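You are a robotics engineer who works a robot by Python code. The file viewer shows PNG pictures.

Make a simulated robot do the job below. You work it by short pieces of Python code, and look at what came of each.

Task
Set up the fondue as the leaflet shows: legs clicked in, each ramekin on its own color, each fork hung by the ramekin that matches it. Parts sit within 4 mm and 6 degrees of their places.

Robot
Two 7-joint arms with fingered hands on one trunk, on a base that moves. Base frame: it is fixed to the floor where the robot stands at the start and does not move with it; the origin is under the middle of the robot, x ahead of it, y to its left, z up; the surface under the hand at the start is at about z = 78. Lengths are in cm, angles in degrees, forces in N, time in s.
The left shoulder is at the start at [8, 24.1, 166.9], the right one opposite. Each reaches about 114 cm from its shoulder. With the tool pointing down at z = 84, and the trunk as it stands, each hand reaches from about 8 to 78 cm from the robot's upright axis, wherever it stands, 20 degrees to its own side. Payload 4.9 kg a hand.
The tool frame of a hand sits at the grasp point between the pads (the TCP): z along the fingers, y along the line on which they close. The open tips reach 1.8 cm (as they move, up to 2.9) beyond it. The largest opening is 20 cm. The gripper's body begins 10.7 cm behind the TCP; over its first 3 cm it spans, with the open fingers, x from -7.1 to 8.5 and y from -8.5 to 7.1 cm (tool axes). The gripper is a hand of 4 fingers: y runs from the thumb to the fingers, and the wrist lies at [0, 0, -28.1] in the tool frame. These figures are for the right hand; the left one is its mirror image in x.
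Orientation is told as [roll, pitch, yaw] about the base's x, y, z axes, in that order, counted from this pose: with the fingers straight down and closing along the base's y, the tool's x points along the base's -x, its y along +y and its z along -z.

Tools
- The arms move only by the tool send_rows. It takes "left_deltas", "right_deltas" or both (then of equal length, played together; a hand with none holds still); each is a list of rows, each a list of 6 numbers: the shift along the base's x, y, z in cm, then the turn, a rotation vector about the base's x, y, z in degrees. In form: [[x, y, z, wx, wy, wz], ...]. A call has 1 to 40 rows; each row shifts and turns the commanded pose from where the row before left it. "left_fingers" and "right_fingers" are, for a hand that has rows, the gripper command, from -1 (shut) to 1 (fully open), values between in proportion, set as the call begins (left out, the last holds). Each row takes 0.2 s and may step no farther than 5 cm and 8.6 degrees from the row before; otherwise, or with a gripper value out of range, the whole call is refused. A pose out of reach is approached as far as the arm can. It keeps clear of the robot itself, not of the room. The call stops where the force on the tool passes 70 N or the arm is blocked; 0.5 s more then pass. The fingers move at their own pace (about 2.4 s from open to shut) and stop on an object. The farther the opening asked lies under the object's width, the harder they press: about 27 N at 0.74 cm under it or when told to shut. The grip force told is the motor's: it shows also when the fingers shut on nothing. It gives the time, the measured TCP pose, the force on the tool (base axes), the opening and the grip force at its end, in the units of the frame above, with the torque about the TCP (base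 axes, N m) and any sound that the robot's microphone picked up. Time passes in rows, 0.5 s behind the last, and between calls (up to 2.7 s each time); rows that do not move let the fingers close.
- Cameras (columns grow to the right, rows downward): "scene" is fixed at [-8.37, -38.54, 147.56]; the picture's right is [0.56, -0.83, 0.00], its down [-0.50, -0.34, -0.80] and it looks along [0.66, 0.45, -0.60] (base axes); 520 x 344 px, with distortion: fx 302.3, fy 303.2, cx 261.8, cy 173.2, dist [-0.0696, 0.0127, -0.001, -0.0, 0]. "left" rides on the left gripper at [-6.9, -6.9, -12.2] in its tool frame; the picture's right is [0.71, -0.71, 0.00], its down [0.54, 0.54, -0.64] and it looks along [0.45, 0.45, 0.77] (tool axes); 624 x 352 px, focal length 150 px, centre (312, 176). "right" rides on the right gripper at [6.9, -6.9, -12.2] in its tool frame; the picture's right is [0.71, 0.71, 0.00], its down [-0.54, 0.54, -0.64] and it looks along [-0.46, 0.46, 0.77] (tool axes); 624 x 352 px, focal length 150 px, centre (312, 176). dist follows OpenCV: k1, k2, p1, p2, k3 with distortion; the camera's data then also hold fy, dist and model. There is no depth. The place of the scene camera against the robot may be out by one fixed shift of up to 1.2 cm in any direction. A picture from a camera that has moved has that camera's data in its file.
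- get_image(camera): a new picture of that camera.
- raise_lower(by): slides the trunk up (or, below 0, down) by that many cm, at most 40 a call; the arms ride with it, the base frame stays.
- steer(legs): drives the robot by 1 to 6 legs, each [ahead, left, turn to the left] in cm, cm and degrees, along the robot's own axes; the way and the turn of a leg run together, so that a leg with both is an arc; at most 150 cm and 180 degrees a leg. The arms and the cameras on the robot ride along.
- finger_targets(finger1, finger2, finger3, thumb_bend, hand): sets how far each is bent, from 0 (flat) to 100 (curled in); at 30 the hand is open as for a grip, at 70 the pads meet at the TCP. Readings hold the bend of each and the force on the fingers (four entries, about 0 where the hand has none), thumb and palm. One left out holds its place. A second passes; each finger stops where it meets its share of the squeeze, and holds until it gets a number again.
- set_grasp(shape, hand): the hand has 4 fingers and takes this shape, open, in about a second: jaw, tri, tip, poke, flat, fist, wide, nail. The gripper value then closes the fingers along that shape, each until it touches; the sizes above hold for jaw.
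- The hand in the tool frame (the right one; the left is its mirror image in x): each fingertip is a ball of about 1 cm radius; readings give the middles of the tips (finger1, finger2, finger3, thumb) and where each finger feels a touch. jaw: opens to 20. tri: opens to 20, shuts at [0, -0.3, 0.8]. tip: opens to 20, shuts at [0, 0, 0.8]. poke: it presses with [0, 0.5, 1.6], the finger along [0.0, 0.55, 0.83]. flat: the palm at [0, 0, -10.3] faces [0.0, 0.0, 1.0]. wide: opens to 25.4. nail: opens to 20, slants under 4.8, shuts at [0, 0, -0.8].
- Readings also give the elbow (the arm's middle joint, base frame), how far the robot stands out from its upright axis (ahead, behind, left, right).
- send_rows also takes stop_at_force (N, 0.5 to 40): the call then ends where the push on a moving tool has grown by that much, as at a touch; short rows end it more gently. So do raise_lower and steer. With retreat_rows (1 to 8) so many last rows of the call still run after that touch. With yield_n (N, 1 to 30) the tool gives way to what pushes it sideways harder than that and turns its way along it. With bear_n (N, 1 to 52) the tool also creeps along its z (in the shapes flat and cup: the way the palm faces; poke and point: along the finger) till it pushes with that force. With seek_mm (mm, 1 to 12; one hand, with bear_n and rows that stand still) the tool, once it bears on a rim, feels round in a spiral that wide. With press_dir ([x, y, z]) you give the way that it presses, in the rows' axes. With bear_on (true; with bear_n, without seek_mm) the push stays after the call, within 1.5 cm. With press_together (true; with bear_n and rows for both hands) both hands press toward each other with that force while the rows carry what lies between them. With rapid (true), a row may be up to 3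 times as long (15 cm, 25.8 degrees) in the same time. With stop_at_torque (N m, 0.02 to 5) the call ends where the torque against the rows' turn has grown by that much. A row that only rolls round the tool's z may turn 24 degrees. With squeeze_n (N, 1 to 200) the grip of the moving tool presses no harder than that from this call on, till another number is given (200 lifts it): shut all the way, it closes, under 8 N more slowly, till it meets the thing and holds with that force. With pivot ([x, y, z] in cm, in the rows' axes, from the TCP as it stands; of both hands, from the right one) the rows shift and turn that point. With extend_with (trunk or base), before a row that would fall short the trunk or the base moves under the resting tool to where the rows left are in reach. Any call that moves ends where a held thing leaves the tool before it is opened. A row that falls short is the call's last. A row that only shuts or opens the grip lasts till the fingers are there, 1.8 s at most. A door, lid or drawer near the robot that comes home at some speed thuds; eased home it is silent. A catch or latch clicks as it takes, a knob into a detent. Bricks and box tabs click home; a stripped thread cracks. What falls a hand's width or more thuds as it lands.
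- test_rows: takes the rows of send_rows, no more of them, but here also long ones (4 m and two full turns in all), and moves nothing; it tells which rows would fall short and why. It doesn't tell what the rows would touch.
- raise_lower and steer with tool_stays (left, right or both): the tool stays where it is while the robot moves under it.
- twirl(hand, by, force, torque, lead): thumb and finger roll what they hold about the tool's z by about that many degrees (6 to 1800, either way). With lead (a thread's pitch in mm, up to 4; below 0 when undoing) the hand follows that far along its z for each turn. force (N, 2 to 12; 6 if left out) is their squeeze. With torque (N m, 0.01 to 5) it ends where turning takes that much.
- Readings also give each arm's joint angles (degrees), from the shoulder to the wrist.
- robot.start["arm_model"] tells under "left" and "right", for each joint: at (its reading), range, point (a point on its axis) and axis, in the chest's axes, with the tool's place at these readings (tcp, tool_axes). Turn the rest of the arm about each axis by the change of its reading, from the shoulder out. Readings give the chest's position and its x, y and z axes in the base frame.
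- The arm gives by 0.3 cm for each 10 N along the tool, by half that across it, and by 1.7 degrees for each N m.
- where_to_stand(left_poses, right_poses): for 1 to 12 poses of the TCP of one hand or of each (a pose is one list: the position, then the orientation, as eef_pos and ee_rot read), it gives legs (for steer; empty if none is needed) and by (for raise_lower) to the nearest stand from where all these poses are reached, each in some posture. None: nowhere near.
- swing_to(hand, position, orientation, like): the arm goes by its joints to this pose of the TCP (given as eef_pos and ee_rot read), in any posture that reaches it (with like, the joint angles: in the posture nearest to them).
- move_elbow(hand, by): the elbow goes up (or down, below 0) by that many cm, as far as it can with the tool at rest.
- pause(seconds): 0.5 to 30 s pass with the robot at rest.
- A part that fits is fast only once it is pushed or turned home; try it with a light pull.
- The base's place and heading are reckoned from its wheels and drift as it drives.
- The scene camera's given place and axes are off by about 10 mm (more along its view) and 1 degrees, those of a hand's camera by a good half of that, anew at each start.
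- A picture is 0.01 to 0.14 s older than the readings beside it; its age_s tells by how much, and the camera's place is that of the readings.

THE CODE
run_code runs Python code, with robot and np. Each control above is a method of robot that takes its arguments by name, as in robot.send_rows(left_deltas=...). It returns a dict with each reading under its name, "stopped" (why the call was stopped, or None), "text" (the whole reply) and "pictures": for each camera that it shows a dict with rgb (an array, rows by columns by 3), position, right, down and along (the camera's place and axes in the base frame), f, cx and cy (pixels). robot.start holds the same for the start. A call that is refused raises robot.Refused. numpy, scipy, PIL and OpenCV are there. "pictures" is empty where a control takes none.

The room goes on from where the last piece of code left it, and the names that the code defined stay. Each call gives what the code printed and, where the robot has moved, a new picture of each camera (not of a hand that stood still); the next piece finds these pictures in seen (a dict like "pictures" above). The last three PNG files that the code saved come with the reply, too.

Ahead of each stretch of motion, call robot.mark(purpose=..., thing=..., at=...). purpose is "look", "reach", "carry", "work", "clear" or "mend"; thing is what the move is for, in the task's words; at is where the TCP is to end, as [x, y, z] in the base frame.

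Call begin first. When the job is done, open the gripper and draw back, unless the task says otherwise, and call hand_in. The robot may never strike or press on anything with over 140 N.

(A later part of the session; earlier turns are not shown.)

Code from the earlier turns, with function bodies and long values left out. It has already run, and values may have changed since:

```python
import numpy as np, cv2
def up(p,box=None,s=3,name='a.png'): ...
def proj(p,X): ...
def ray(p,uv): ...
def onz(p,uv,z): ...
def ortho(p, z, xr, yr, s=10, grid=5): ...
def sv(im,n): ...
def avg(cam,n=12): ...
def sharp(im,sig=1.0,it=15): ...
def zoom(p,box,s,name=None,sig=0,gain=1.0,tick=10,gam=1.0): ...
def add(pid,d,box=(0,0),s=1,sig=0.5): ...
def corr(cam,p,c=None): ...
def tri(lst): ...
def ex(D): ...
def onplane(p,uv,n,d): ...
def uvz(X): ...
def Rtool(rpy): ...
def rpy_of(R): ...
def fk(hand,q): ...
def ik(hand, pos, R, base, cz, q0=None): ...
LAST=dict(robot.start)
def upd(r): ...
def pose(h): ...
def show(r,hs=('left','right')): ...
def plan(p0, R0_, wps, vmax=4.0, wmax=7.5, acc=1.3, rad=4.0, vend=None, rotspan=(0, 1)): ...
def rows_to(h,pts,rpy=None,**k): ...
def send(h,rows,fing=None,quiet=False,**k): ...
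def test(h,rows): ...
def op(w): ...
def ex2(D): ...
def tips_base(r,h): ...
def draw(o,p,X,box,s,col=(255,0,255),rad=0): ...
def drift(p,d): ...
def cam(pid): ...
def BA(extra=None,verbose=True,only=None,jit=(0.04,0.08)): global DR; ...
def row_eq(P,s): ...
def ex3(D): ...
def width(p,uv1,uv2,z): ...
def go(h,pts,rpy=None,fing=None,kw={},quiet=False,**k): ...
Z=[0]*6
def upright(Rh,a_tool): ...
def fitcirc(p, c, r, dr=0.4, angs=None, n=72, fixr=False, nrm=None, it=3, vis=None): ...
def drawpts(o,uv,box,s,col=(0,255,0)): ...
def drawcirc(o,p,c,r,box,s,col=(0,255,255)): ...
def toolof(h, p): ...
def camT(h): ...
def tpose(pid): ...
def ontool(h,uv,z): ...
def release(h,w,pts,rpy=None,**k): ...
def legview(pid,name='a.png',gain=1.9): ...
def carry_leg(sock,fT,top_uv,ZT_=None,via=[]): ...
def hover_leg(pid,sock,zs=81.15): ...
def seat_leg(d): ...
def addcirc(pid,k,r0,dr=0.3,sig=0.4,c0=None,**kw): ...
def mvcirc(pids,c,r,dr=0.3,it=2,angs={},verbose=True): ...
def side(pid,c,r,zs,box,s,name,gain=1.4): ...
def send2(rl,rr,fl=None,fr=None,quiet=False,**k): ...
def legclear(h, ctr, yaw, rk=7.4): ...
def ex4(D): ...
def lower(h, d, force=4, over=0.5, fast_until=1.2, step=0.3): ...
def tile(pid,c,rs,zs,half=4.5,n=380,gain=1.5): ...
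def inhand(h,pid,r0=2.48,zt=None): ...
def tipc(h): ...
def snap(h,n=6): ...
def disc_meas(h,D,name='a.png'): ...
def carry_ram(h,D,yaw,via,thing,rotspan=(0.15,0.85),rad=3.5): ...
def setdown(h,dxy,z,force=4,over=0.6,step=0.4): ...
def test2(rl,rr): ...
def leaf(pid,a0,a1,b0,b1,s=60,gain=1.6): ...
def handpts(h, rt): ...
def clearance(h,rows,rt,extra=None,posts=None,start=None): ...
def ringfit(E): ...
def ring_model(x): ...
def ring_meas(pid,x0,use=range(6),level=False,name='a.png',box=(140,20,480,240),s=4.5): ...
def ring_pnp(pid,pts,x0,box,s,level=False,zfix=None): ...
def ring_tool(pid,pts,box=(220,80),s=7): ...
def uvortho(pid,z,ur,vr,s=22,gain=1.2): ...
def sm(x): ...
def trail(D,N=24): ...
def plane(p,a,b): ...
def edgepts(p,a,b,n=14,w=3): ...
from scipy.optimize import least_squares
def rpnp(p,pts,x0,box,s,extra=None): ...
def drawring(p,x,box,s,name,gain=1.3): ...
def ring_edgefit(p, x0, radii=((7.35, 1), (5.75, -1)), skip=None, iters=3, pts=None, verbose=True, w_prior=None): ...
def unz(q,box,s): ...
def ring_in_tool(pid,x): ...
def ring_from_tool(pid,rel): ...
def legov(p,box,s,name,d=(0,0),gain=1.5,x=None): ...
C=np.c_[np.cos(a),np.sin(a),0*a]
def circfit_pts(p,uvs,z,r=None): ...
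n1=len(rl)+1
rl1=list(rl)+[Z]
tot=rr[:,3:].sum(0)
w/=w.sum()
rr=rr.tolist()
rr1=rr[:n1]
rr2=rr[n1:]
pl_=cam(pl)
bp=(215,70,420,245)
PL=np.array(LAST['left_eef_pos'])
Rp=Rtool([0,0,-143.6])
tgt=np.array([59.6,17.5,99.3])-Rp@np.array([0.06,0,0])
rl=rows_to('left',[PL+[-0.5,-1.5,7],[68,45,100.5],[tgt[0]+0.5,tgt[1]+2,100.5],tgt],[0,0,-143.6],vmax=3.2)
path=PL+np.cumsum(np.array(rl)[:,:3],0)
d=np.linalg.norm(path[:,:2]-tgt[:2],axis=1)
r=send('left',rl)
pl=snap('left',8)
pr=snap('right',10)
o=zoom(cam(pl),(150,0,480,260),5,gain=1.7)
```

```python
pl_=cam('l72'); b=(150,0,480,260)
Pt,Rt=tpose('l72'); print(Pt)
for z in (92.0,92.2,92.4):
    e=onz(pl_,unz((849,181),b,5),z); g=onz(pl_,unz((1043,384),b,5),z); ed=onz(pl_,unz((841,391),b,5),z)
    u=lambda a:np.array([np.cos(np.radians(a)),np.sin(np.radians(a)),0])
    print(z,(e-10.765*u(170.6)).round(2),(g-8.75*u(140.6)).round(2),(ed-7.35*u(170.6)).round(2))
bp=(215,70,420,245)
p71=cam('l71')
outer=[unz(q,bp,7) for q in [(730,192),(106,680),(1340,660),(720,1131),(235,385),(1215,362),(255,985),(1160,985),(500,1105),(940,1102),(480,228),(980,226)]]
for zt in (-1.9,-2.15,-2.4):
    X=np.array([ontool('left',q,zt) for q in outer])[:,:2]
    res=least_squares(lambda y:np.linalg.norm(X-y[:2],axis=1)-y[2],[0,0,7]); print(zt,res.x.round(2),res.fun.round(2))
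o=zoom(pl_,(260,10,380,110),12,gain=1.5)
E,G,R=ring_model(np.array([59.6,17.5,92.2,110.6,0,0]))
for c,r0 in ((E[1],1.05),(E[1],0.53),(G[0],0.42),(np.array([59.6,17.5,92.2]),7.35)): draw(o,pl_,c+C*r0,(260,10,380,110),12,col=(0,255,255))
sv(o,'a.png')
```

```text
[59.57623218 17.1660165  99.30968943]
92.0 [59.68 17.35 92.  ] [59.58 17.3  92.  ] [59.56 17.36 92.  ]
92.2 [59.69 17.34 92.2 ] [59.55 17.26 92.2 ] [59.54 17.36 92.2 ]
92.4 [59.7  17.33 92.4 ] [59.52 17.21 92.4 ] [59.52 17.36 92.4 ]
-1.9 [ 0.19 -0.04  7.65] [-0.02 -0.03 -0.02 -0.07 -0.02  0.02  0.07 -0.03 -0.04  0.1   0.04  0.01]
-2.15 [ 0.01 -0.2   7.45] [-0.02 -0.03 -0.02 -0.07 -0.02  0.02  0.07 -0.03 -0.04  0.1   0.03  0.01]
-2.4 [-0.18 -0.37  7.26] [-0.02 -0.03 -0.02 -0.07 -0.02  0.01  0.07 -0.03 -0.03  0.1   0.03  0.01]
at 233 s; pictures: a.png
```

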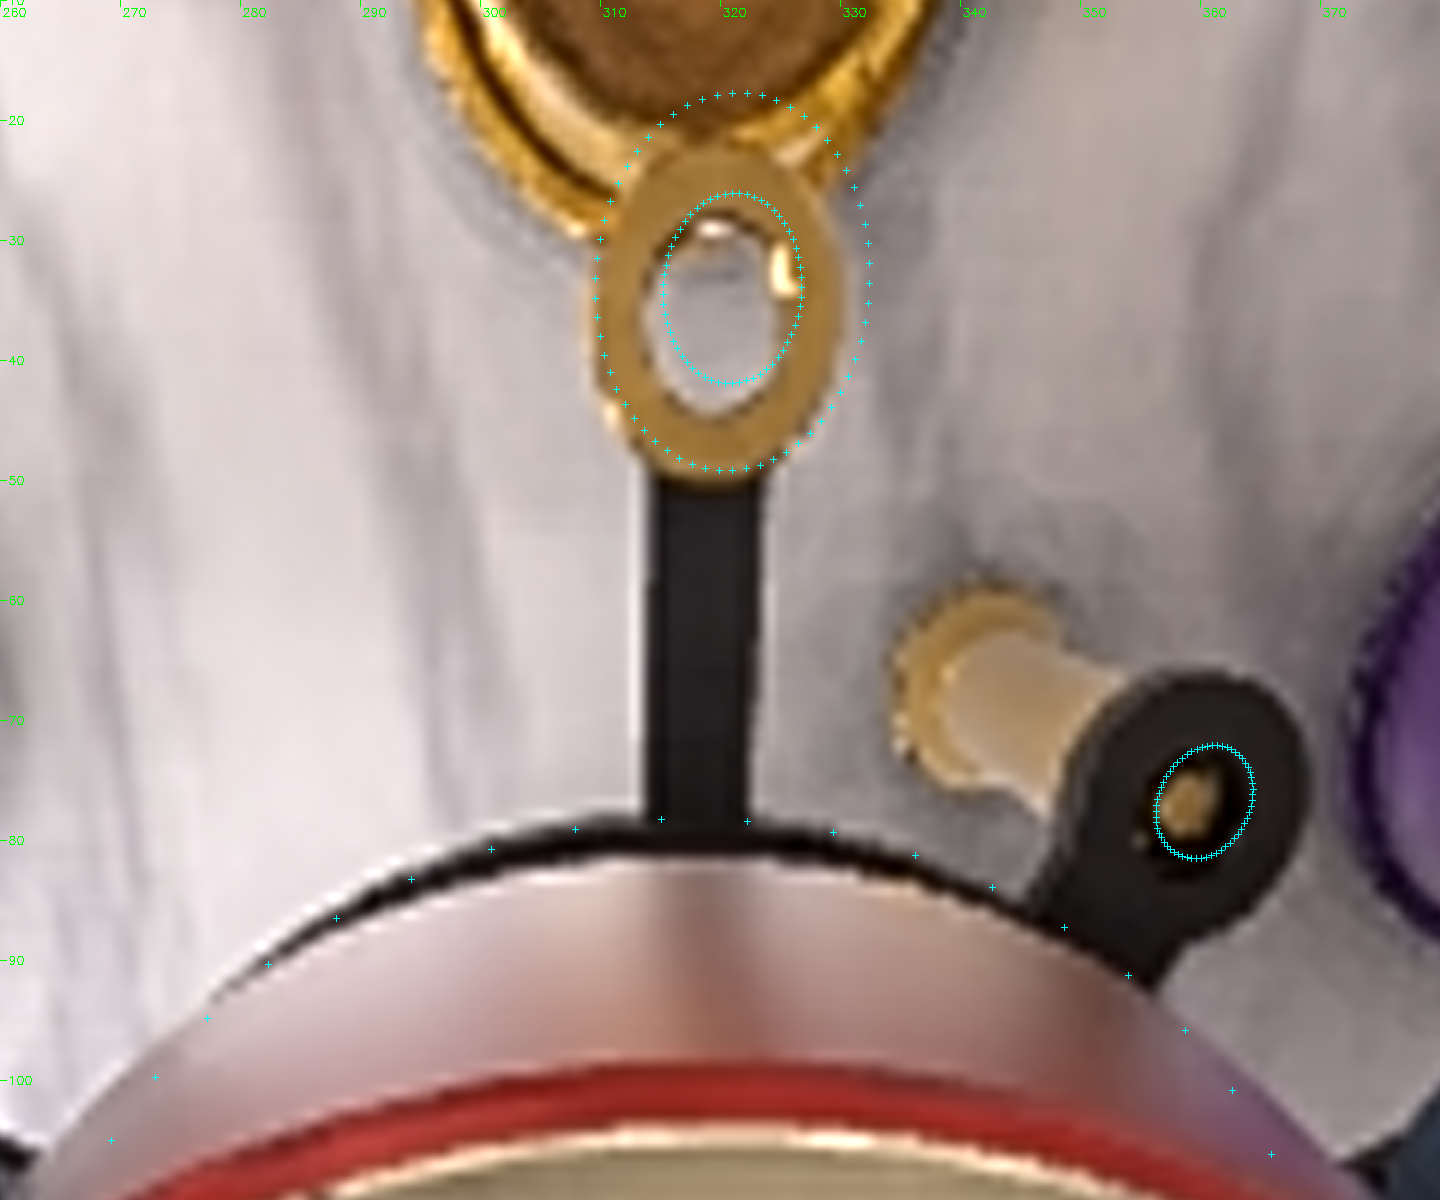

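```python
rows=[[-0.08,0.06,-0.4,0,0,0],[0,0,-0.5,0,0,0],[0,0,-0.4,0,0,0]]+[[0,0,-0.22,0,0,0]]*10
r=send('left',rows,stop_at_force=12)
pl=snap('left',8); pr=snap('right',10); print(pl,pr)
zoom(cam(pl),(240,10,400,120),9,name='a.png',gain=1.5)
zoom(cam(pr),(420,140,624,352),7,name='b.png',gain=1.5)
```

```text
t 235.6 stopped: stopped in row 10 (left hand): the force on the tool changed by as much as was asked; the commanded pose now lies on the row's line, as far along as the tool got
left [59.43, 17.41, 97.02] [0.1, -0.1, -143.7] F [-0.5, 0.1, -11.7] T [-0.02, -0.04, 0.0] w 14.55 g 26.9
   bend [41.0, 41.0, 40.0, 41.0] ff [23.6, 25.5, 24.8, 0.0, 23.4, 0.0] tips [[-8.22, -0.05, 0.82], [0.01, 8.28, 0.8], [8.34, -0.05, 0.79], [0.0, -8.33, 0.8]] q [-8.1, -9.4, -12.9, 109.2, -2.0, -99.8, -24.6] el [22.91, 37.78, 122.15]
  > left_touch: [[-7.58, -0.14, 0.83], [-0.16, 7.73, 0.8], [7.81, 0.13, 0.8], [0.08, -7.72, 0.8]]
  > left joints allow a turn about the tool's z of: [150.0, -200.0]
  > stops so far: 2, the hardest at 132 N
  > stopped in row 10 (left hand): the force on the tool changed by as much as was asked; the commanded pose now lies on the row's line, as far along as the tool got
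l74 r75
at 236 s; pictures: scene, left, a.png, b.png
```

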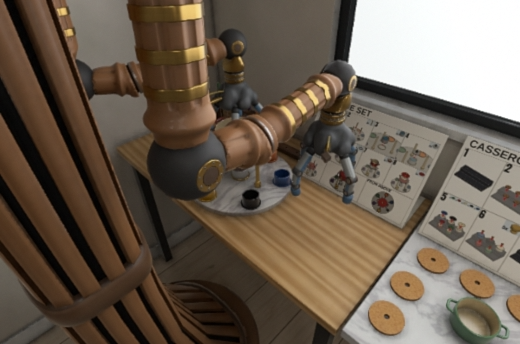

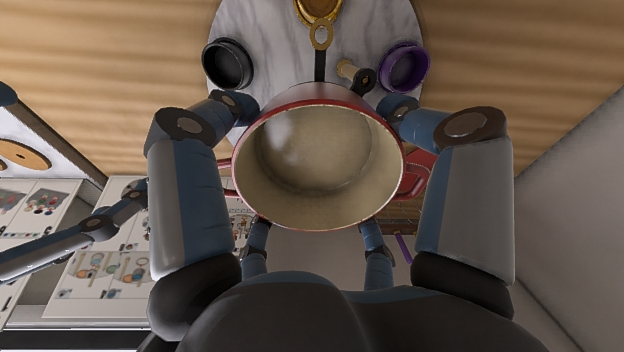

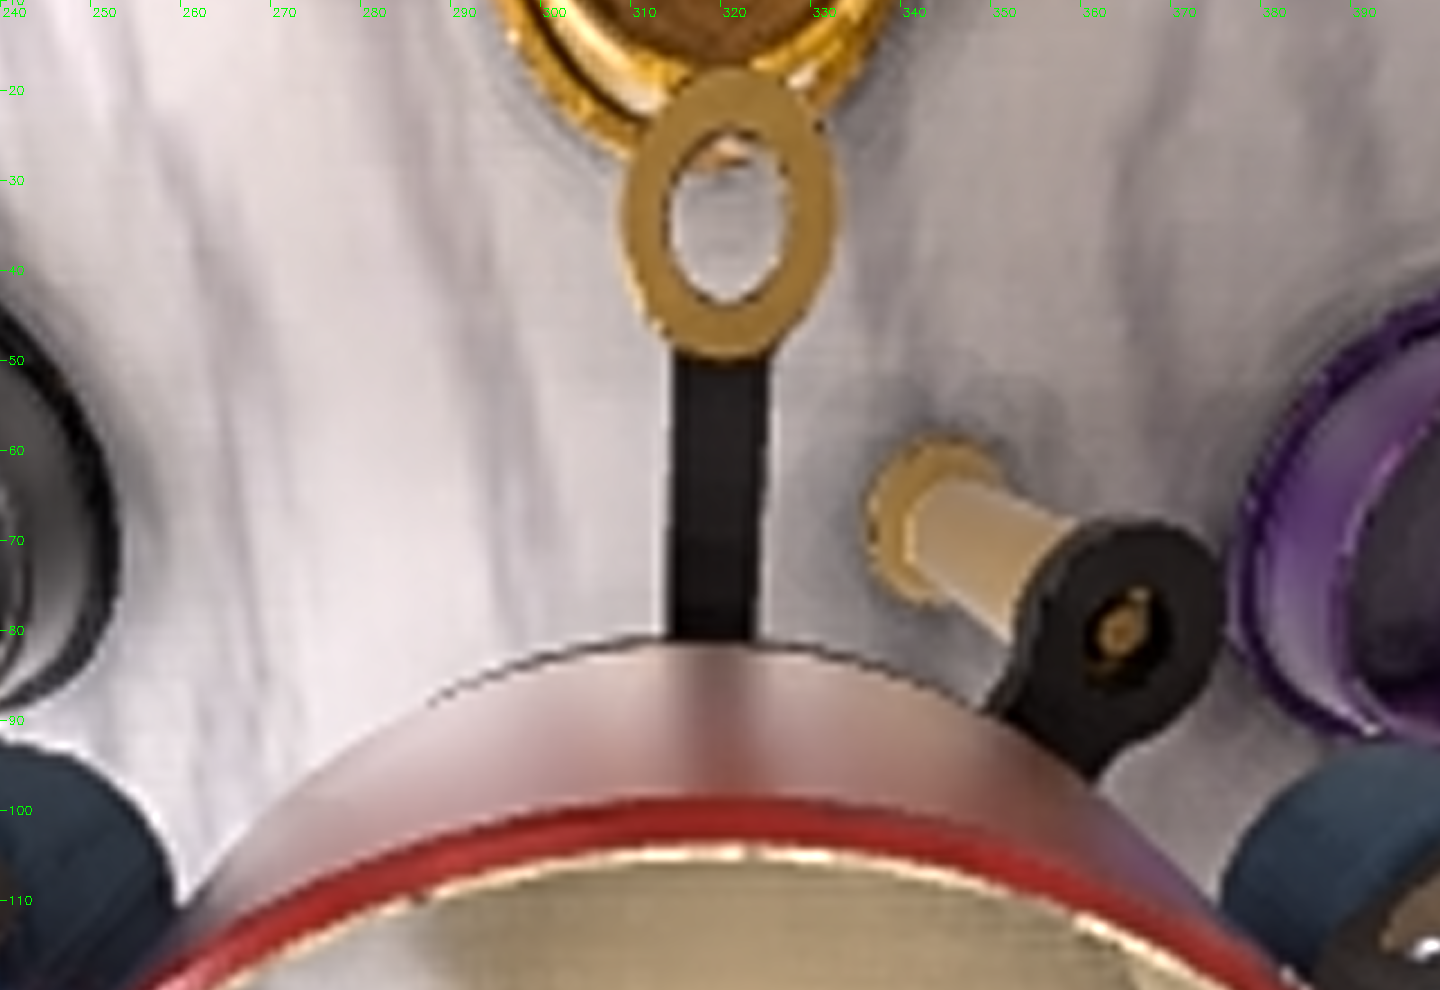

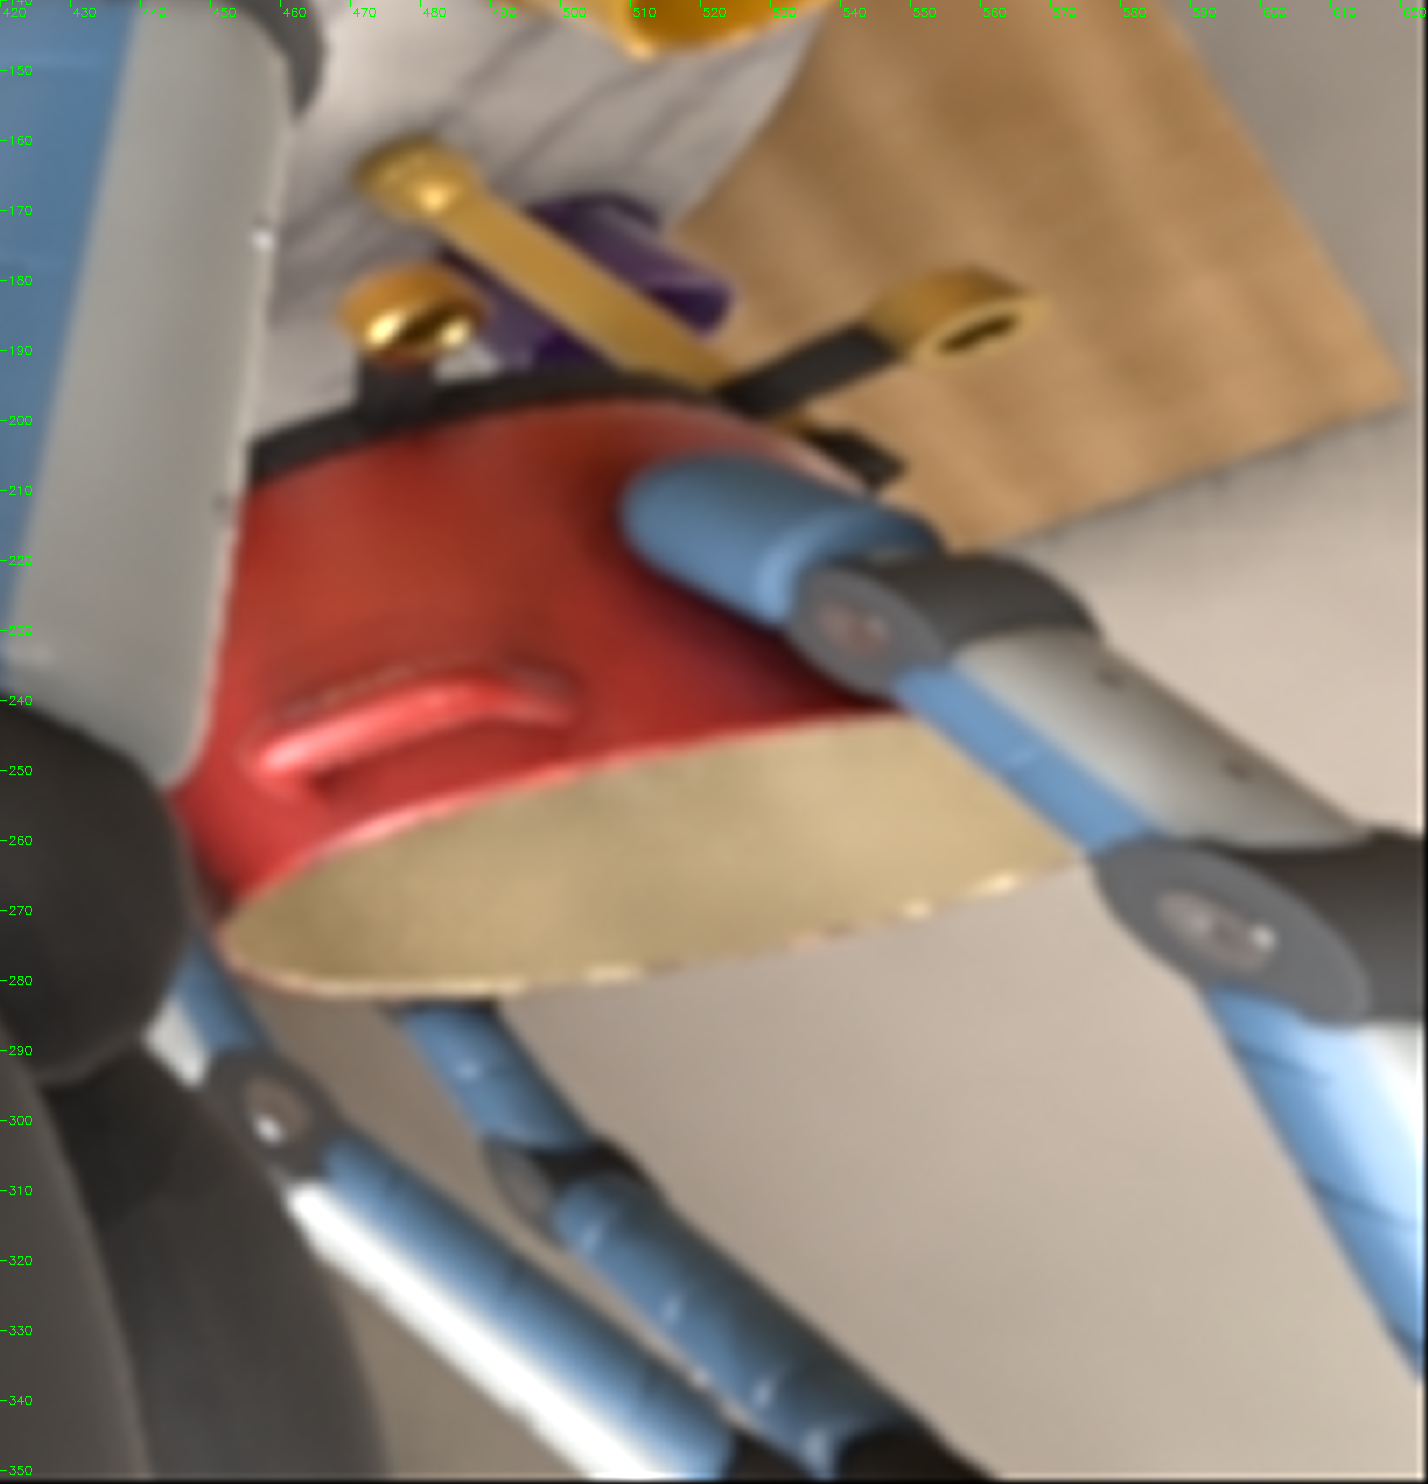

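```python
r=send('left',[[0,0,-0.15,0,0,0]]*2)
print('Fz',r['left_contact_force'])
robot.mark(purpose='clear',thing='pot',at=[59.5,17.4,103])
r=send('left',[Z,Z,Z,[0,0,0.8,0,0,0],[0,0,1.8,0,0,0],[0,0,2.2,0,0,0],[0,0,1.4,0,0,0]],fing=op(17.6))
plP=snap('left',8); print(plP)
zoom(cam(plP),(200,0,440,220),6,name='a.png',gain=1.4)
PL=np.array(LAST['left_eef_pos'])
tgt=np.array([77.6,43.35,86.5])
rl=rows_to('left',[[69.5,32,103],[76.5,42,94],tgt],[0,0,-143.6],vmax=3.6)
path=PL+np.cumsum(np.array(rl)[:,:3],0); d=np.linalg.norm(path[:,:2]-[59.6,17.5],axis=1)
print(np.c_[d,path[:,2]].round(1).tolist()); test('left',rl)
assert path[d<16,2].min()>102 and not r['stopped']
robot.mark(purpose='reach',thing='lid',at=[77.6,43.35,82])
r=send('left',rl,fing=op(6))
pl=snap('left',10); print(pl)
zoom(cam(pl),(220,40,420,230),7,name='b.png',gain=1.9)
```

```text
t 236.2 stopped: None
left [59.44, 17.4, 97.0] [0.1, -0.1, -143.7] F [0.5, 0.1, -5.2] T [0.02, 0.01, -0.01] w 14.55 g 27.0
   bend [41.0, 41.0, 40.0, 41.0] ff [23.4, 25.4, 24.7, 0.0, 23.5, 0.1] tips [[-8.22, -0.05, 0.82], [0.01, 8.28, 0.8], [8.34, -0.05, 0.79], [0.0, -8.33, 0.8]] q [-8.1, -9.4, -12.9, 109.1, -2.0, -99.7, -24.7] el [23.44, 37.8, 122.35]
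  > left_touch: [[-7.55, -0.08, 0.78], [-0.11, 7.78, 0.78], [7.79, 0.13, 0.74], [0.14, -7.77, 0.8]]
  > left joints allow a turn about the tool's z of: [150.0, -200.0]
  > stops so far: 2, the hardest at 132 N
Fz [0.5, 0.1, -5.2]
t 240.6 stopped: None
left [59.52, 17.22, 102.93] [0.0, -0.1, -143.7] F [-0.1, 0.7, 0.7] T [-0.04, 0.02, 0.03] w 17.56 g 0.1
   bend [35.0, 35.0, 35.0, 35.0] ff [0.1, 0.0, 0.0, 0.0, 0.0, 0.1] tips [[-9.81, 0.01, 0.85], [0.04, 9.75, 0.74], [9.76, -0.01, 0.84], [0.03, -9.75, 0.79]] q [-8.3, -8.1, -13.2, 116.2, -1.8, -108.2, -24.4] el [24.19, 37.31, 121.96]
  > left joints allow a turn about the tool's z of: [150.0, -200.0]
  > stops so far: 2, the hardest at 132 N
l76
[[0.4, 102.9], [2.3, 102.9], [5.5, 103.0], [9.0, 103.0], [12.6, 103.0], [16.2, 102.7], [19.5, 101.4], [22.4, 99.4], [25.3, 97.3], [28.1, 95.0], [30.0, 92.0], [30.9, 89.0], [31.4, 87.1], [31.5, 86.5]]
14 every row is in reach
left fingertips at the last pose, as now bent (base frame): [[69.6, 37.7, 85.7], [83.3, 35.6, 85.7], [85.4, 49.3, 85.7], [71.7, 51.4, 85.7]]
t 243.8 stopped: None
left [77.68, 43.68, 86.43] [0.1, -0.2, -143.7] F [1.2, -0.1, 0.5] T [0.0, 0.02, 0.01] w 6.03 g 0.1
   bend [58.0, 58.0, 58.0, 58.0] ff [0.0, 0.1, 0.1, 0.0, 0.0, 0.0] tips [[-3.87, 0.02, 0.8], [0.03, 4.05, 0.85], [4.07, 0.1, 0.78], [-0.05, -4.01, 0.85]] q [9.4, 8.6, 7.2, 75.1, -0.9, -83.6, -61.5] el [37.19, 38.41, 123.17]
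  > left joints allow a turn about the tool's z of: [110.0, -240.0]
  > stops so far: 2, the hardest at 132 N
l77
at 244 s; pictures: scene, left, a.png, b.png
```

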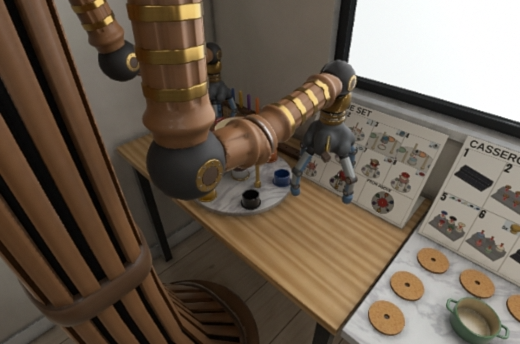

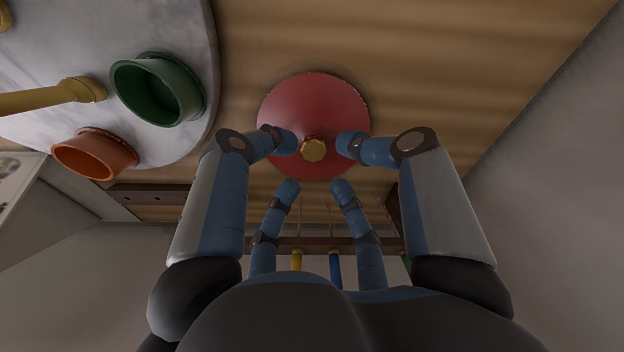

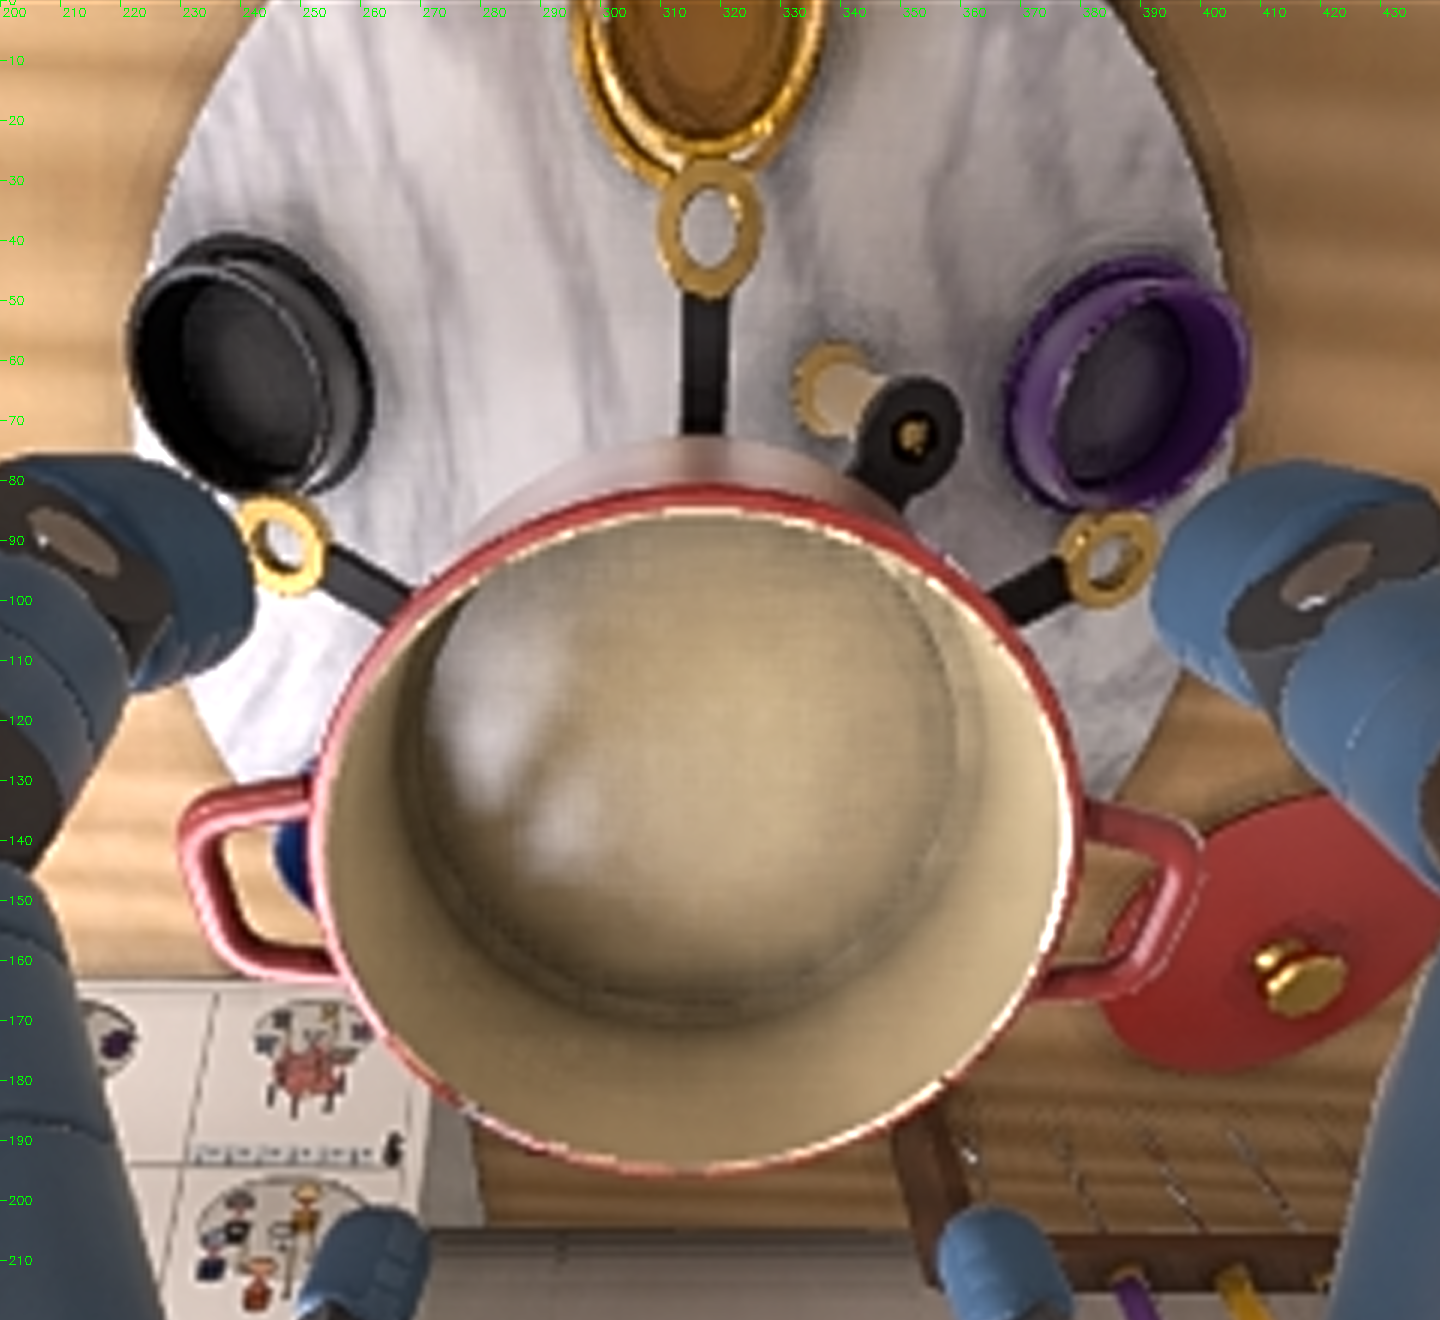

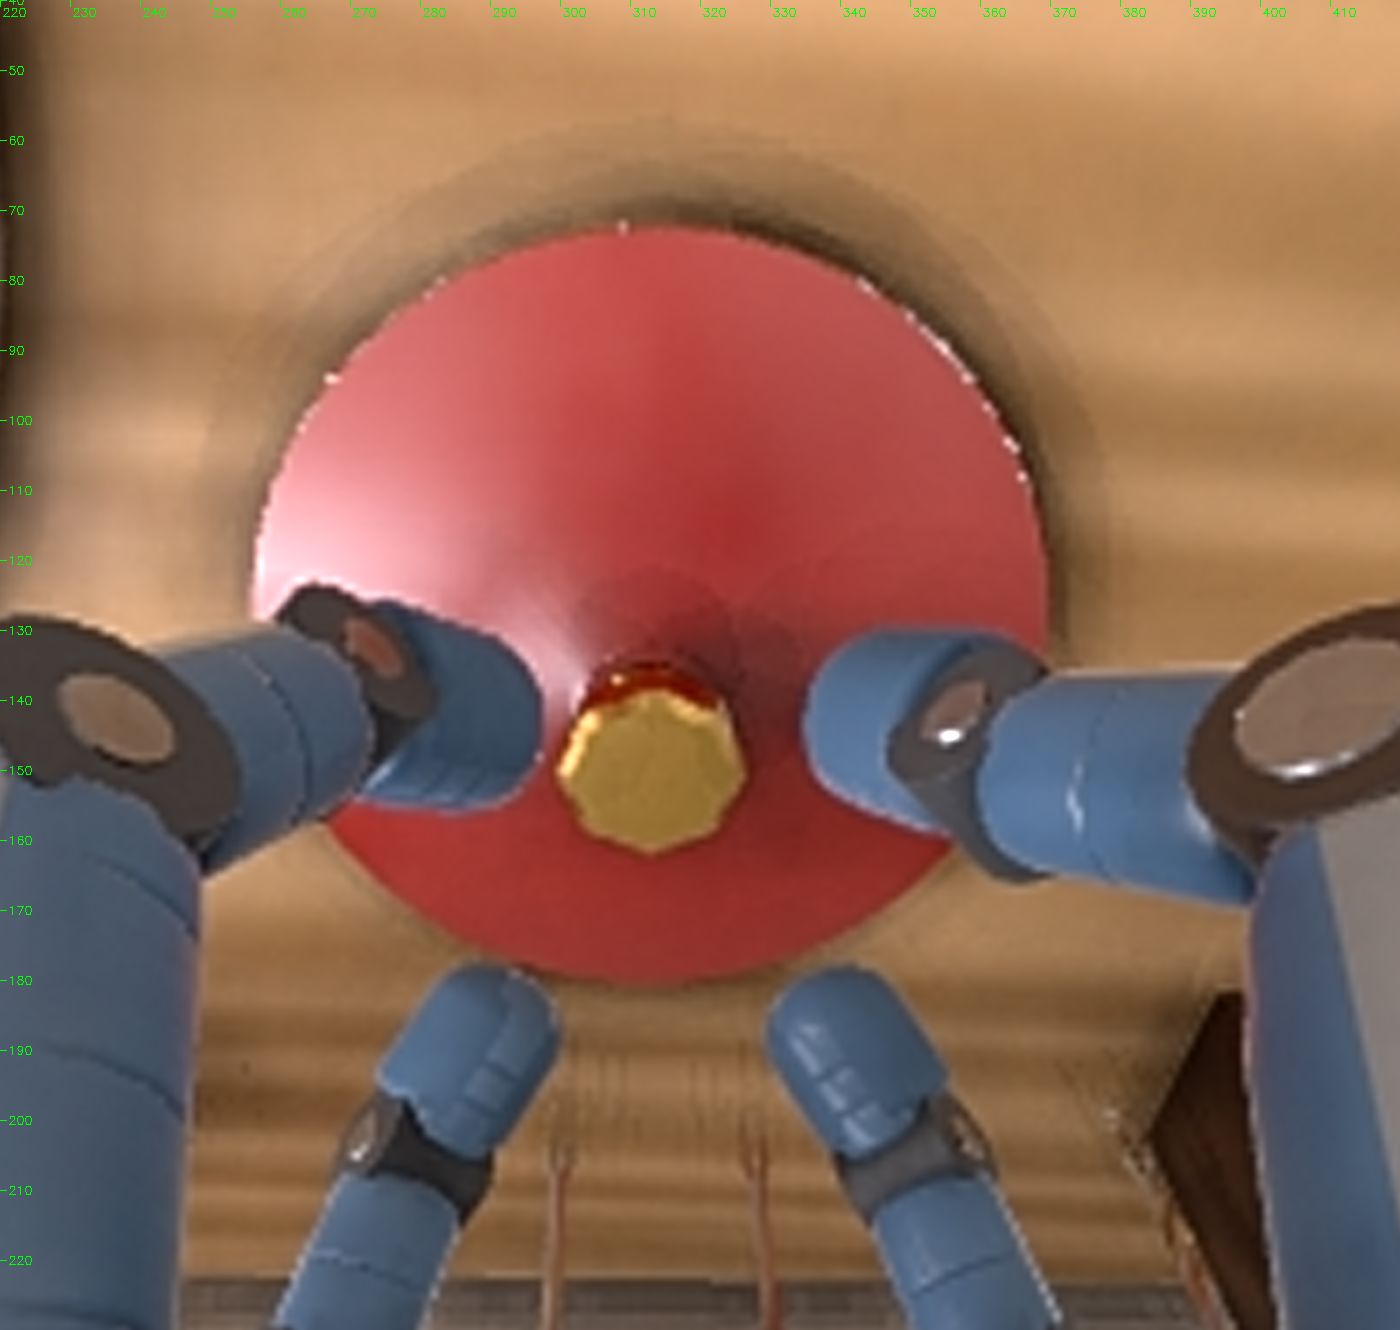

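```python
p77=cam('l77'); Pt,Rt=tpose('l77'); print(Pt)
b=(220,40,420,230)
rim=[unz(q,b,7) for q in [(655,227),(254,575),(1047,590),(650,985),(330,378),(968,378),(440,282),(865,285),(400,895),(900,890),(780,960)]]
for z in (78.4,78.8,79.2): print(z,circfit_pts(p77,rim,z))
kn=[unz(q,b,7) for q in [(557,767),(748,770),(652,855),(588,832),(718,835)]]
for z in (81.2,81.5,81.8): print('k',z,circfit_pts(p77,kn,z))
for z in (79.2,79.6,80,80.4): 
    print('base',z,circfit_pts(p77,[unz(q,b,7) for q in [(655,660),(610,670),(700,672),(586,700),(722,703)]],z))
# pot check
p76=cam('l76'); b6=(200,0,440,220); print(tpose('l76')[0])
rim=[unz(q,b6,6) for q in [(710,482),(310,860),(1084,860),(700,1177),(420,590),(990,600),(400,1050),(985,1050),(550,1148),(850,1148)]]
for z in (98.7,98.9,99.1): print('pot',z,circfit_pts(p76,rim,z))
for z in (92.0,92.2,92.4):
    X=np.array([onz(p76,unz(q,b6,6),z) for q in [(709,226),(281,545),(1110,559)]]); 
    print(z,X[:,:2].round(2).tolist(),circfit_pts(p76,[unz(q,b6,6) for q in [(709,226),(281,545),(1110,559)]],z)[0])
Hh=np.array([onz(p76,unz(q,b6,6),98.2) for q in [(305,795),(325,968),(1090,822),(1045,985)]]); d=Hh[2:].mean(0)-Hh[:2].mean(0); print('handles',np.degrees(np.arctan2(d[1],d[0])))
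```

```text
[77.87790462 43.42658596 86.4483455 ]
78.4 (array([77.9 , 43.16,  7.87]), array([-0.02, -0.01,  0.03,  0.13,  0.01,  0.  ,  0.01,  0.02, -0.07,
       -0.12,  0.01]))
78.8 (array([77.7 , 43.18,  7.71]), array([-0.02, -0.01,  0.03,  0.13,  0.01,  0.  ,  0.01,  0.02, -0.06,
       -0.12,  0.01]))
79.2 (array([77.51, 43.21,  7.55]), array([-0.01, -0.01,  0.03,  0.13,  0.01,  0.  ,  0.01,  0.02, -0.06,
       -0.12,  0.01]))
k 81.2 (array([78.21, 43.19,  1.77]), array([ 0.02, -0.02, -0.01, -0.02,  0.03]))
k 81.5 (array([78.03, 43.21,  1.74]), array([ 0.02, -0.02, -0.01, -0.02,  0.03]))
k 81.8 (array([77.85, 43.23,  1.71]), array([ 0.02, -0.02, -0.01, -0.02,  0.03]))
base 79.2 (array([78.26, 43.19,  1.46]), array([-0.03,  0.02,  0.02, -0.01, -0.01]))
base 79.6 (array([78.05, 43.22,  1.43]), array([-0.03,  0.02,  0.02, -0.01, -0.01]))
base 80 (array([77.84, 43.25,  1.4 ]), array([-0.03,  0.02,  0.02, -0.01, -0.01]))
base 80.4 (array([77.62, 43.27,  1.37]), array([-0.03,  0.02,  0.02, -0.01, -0.01]))
[ 59.51669781  17.3177224  103.08936096]
pot 98.7 (array([59.75, 17.44,  7.76]), array([ 0.01,  0.05,  0.03,  0.09,  0.03, -0.03, -0.07, -0.13, -0.09,
        0.11]))
pot 98.9 (array([59.63, 17.45,  7.66]), array([ 0.01,  0.05,  0.03,  0.09,  0.03, -0.03, -0.07, -0.13, -0.09,
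        0.11]))
pot 99.1 (array([59.51, 17.46,  7.57]), array([ 0.01,  0.05,  0.03,  0.09,  0.03, -0.03, -0.07, -0.12, -0.09,
        0.11]))
92.0 [[48.95, 19.2], [52.8, 9.07], [55.76, 27.53]] [59.6  17.45 10.79]
92.2 [[48.96, 19.19], [52.78, 9.15], [55.71, 27.45]] [59.51 17.46 10.69]
92.4 [[48.97, 19.18], [52.75, 9.23], [55.66, 27.37]] [59.43 17.46 10.6 ]
handles 79.85925712176233
at 244 s; pictures: none, as the robot has not moved
```

```python
rows=[[-0.07,-0.11,-0.7,0,0,0],[-0.06,-0.11,-1.3,0,0,0],[0,0,-1.1,0,0,0],[0,0,-0.5,0,0,0]]
r=send('left',rows,fing=op(5.0),quiet=True)
r=send('left',[[0,0,-0.35,0,0,0],[0,0,-0.2,0,0,0],[0,0,-0.15,0,0,0]],stop_at_force=3)
r=send('left',[Z]*6,fing=-1,squeeze_n=20)
robot.mark(purpose='carry',thing='lid',at=[59.6,17.5,102.6])
r=send('left',[[0,0,0.2,0,0,0],[0,0,0.5,0,0,0],[0,0,0.8,0,0,0]])
pl=snap('left',10); print(pl)
zoom(cam(pl),(220,60,420,230),7,name='b.png',gain=1.9)
```

```text
t 246.6 stopped: None
left [77.3, 43.41, 82.08] [0.1, -0.1, -143.7] F [0.6, 0.5, 0.6] T [-0.02, 0.01, 0.0] w 5.01 g 0.1
   bend [60.0, 60.0, 60.0, 60.0] ff [0.0, 0.1, 0.0, 0.1, 0.0, 0.0] tips [[-3.37, 0.04, 0.75], [-0.02, 3.48, 0.79], [3.54, -0.01, 0.91], [0.02, -3.53, 0.8]] q [9.4, 9.8, 7.1, 67.7, -1.1, -77.3, -61.3] el [38.41, 38.24, 123.4]
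  > left joints allow a turn about the tool's z of: [110.0, -240.0]
  > stops so far: 2, the hardest at 132 N
t 249.5 stopped: None
left [77.35, 43.27, 82.12] [0.0, -0.1, -143.6] F [0.6, 0.3, -2.4] T [-0.01, -0.04, 0.0] w 2.65 g 13.9
   bend [66.0, 65.0, 64.0, 64.0] ff [12.4, 13.3, 15.3, 0.1, 13.4, 0.1] tips [[-2.08, -0.04, 0.82], [0.01, 2.3, 0.78], [2.37, 0.03, 0.98], [0.05, -2.24, 0.83]] q [9.4, 9.7, 7.1, 67.6, -1.1, -77.1, -61.2] el [38.21, 38.21, 123.48]
  > left_mean force: [-0.13, 0.2, 0.11]
  > left_touch: [[-1.38, -0.04, 0.69], [0.05, 1.7, 0.7], [1.76, 0.05, 0.73], [0.16, -1.47, 0.65]]
  > right_mean force: [0.11, -0.04, 0.01]
  > left joints allow a turn about the tool's z of: [110.0, -240.0]
  > stops so far: 2, the hardest at 132 N
t 251.1 stopped: None
left [77.36, 43.41, 83.55] [0.0, -0.2, -143.7] F [-0.3, -0.8, -8.2] T [-0.02, 0.01, 0.0] w 2.68 g 20.2
   bend [66.0, 65.0, 64.0, 64.0] ff [15.8, 17.6, 19.7, 0.0, 17.5, 0.1] tips [[-2.08, -0.04, 0.82], [0.01, 2.3, 0.78], [2.37, 0.03, 0.98], [-0.01, -2.23, 0.72]] q [9.3, 9.0, 7.0, 70.7, -1.0, -79.6, -61.2] el [37.47, 38.42, 123.63]
  > left_touch: [[-1.36, 0.14, 0.58], [0.11, 1.79, 0.73], [1.78, 0.12, 0.65], [0.08, -1.48, 0.77]]
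  > left joints allow a turn about the tool's z of: [110.0, -240.0]
  > stops so far: 2, the hardest at 132 N
l78
at 251 s; pictures: scene, left, b.png
```

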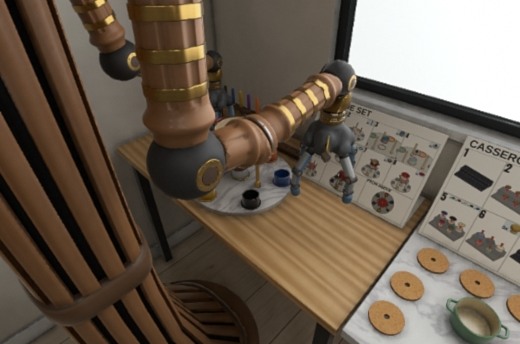

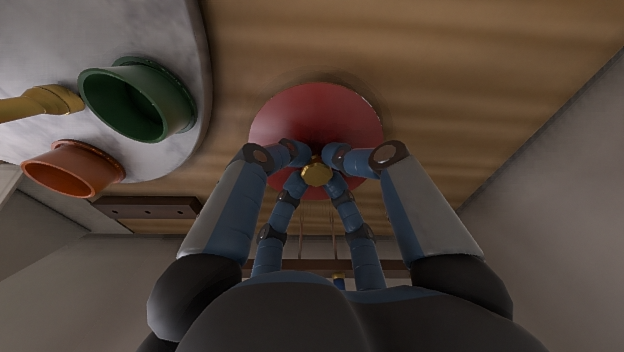

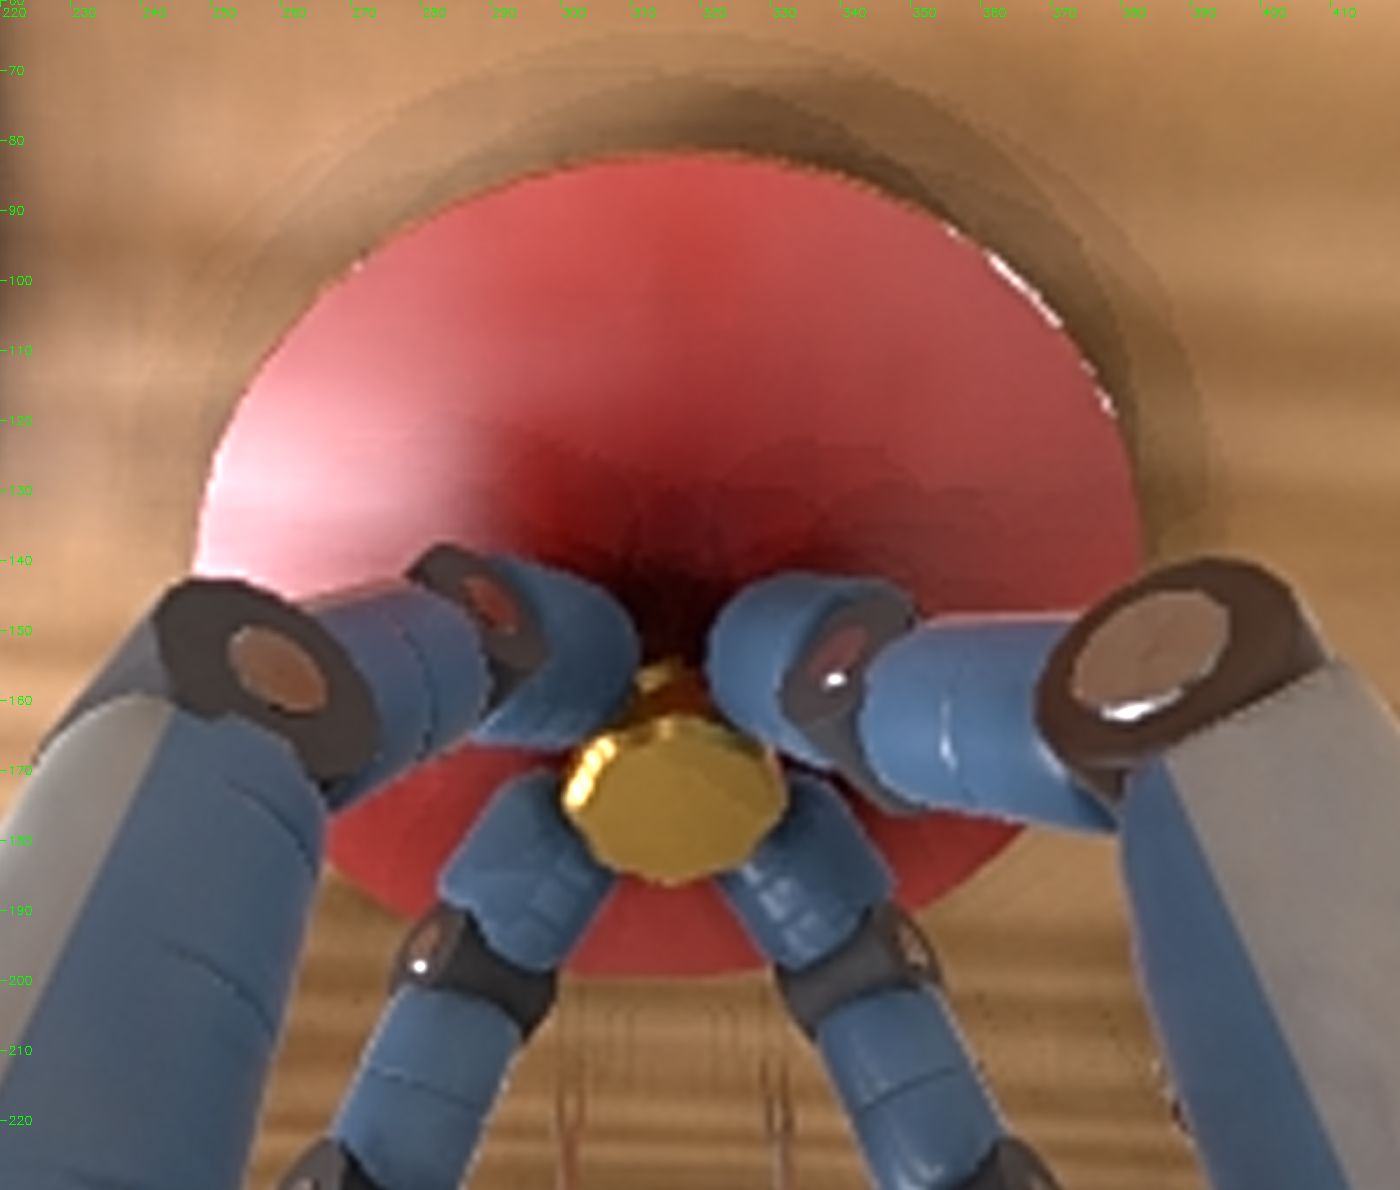

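```python
b=(220,60,420,230)
rim=[unz(q,b,7) for q in [(680,151),(196,560),(1141,560),(665,976),(358,265),(1000,262),(245,392),(1112,408),(335,865),(410,914),(930,912),(1020,832),(520,178),(850,180)]]
for zt in (3.1,3.35,3.6):
    X=np.array([ontool('left',q,zt) for q in rim])[:,:2]
    res=least_squares(lambda y:np.linalg.norm(X-y[:2],axis=1)-y[2],[0,0,7]); print(zt,res.x.round(2),res.fun.round(2))
PL=np.array(LAST['left_eef_pos'])
tgt=np.array([59.58,17.46,104.4])-Rp@np.array([0.18,0.12,0])
rl=rows_to('left',[[76.8,42.4,93],[72.5,36,105.3],[tgt[0]+1,tgt[1]+1.5,105.3],tgt],[0,0,-143.6],vmax=3.2)
path=PL+np.cumsum(np.array(rl)[:,:3],0); d=np.linalg.norm(path[:,:2]-[59.6,17.5],axis=1)
print(np.c_[d,path[:,2]].round(1).tolist()); test2(rl,[Z]*len(rl))
assert path[d<20,2].min()>104.3
r=send('left',rl)
pl=snap('left',10); pr=snap('right',10); print(pl,pr)
zoom(cam(pl),(200,0,440,220),6,name='a.png',gain=1.4)
zoom(cam(pr),(420,140,624,352),7,name='b.png',gain=1.5)
```

```text
3.1 [-0.01 -0.1   7.56] [-0.01  0.05  0.01 -0.12 -0.05  0.02  0.    0.04  0.07 -0.01  0.12 -0.08
 -0.04 -0.01]
3.35 [0.11 0.01 7.69] [-0.01  0.05  0.01 -0.12 -0.05  0.02  0.    0.04  0.07 -0.01  0.13 -0.09
 -0.04 -0.01]
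3.6 [0.23 0.12 7.82] [-0.01  0.05  0.01 -0.12 -0.06  0.02  0.    0.04  0.07 -0.01  0.13 -0.09
 -0.04 -0.01]
[[31.3, 84.2], [31.1, 86.1], [30.7, 89.1], [30.1, 92.2], [28.9, 95.1], [27.2, 97.9], [25.5, 100.5], [23.7, 103.2], [21.1, 104.9], [18.0, 105.3], [14.8, 105.3], [11.6, 105.3], [8.4, 105.3], [5.3, 105.3], [2.3, 105.2], [0.4, 104.7], [0.2, 104.4]]
17 min gap 33.9 every row is in reach
t 255.7 stopped: None
left [59.39, 17.31, 104.67] [0.0, 0.0, -143.8] F [-0.1, 0.3, -8.6] T [-0.02, 0.03, 0.01] w 2.68 g 20.4
   bend [66.0, 65.0, 64.0, 64.0] ff [15.4, 18.9, 19.7, 0.0, 16.9, 0.0] tips [[-2.12, 0.0, 0.73], [0.02, 2.28, 0.73], [2.37, 0.03, 0.98], [-0.01, -2.23, 0.72]] q [-9.3, -7.8, -12.5, 118.3, -1.9, -110.6, -24.1] el [24.17, 37.26, 122.32]
  > left_touch: [[-1.44, 0.03, 0.57], [0.17, 1.7, 0.61], [1.82, 0.07, 0.62], [0.06, -1.46, 0.63]]
  > left joints allow a turn about the tool's z of: [150.0, -200.0]
  > stops so far: 2, the hardest at 132 N
l79 r80
at 256 s; pictures: scene, left, a.png, b.png
```

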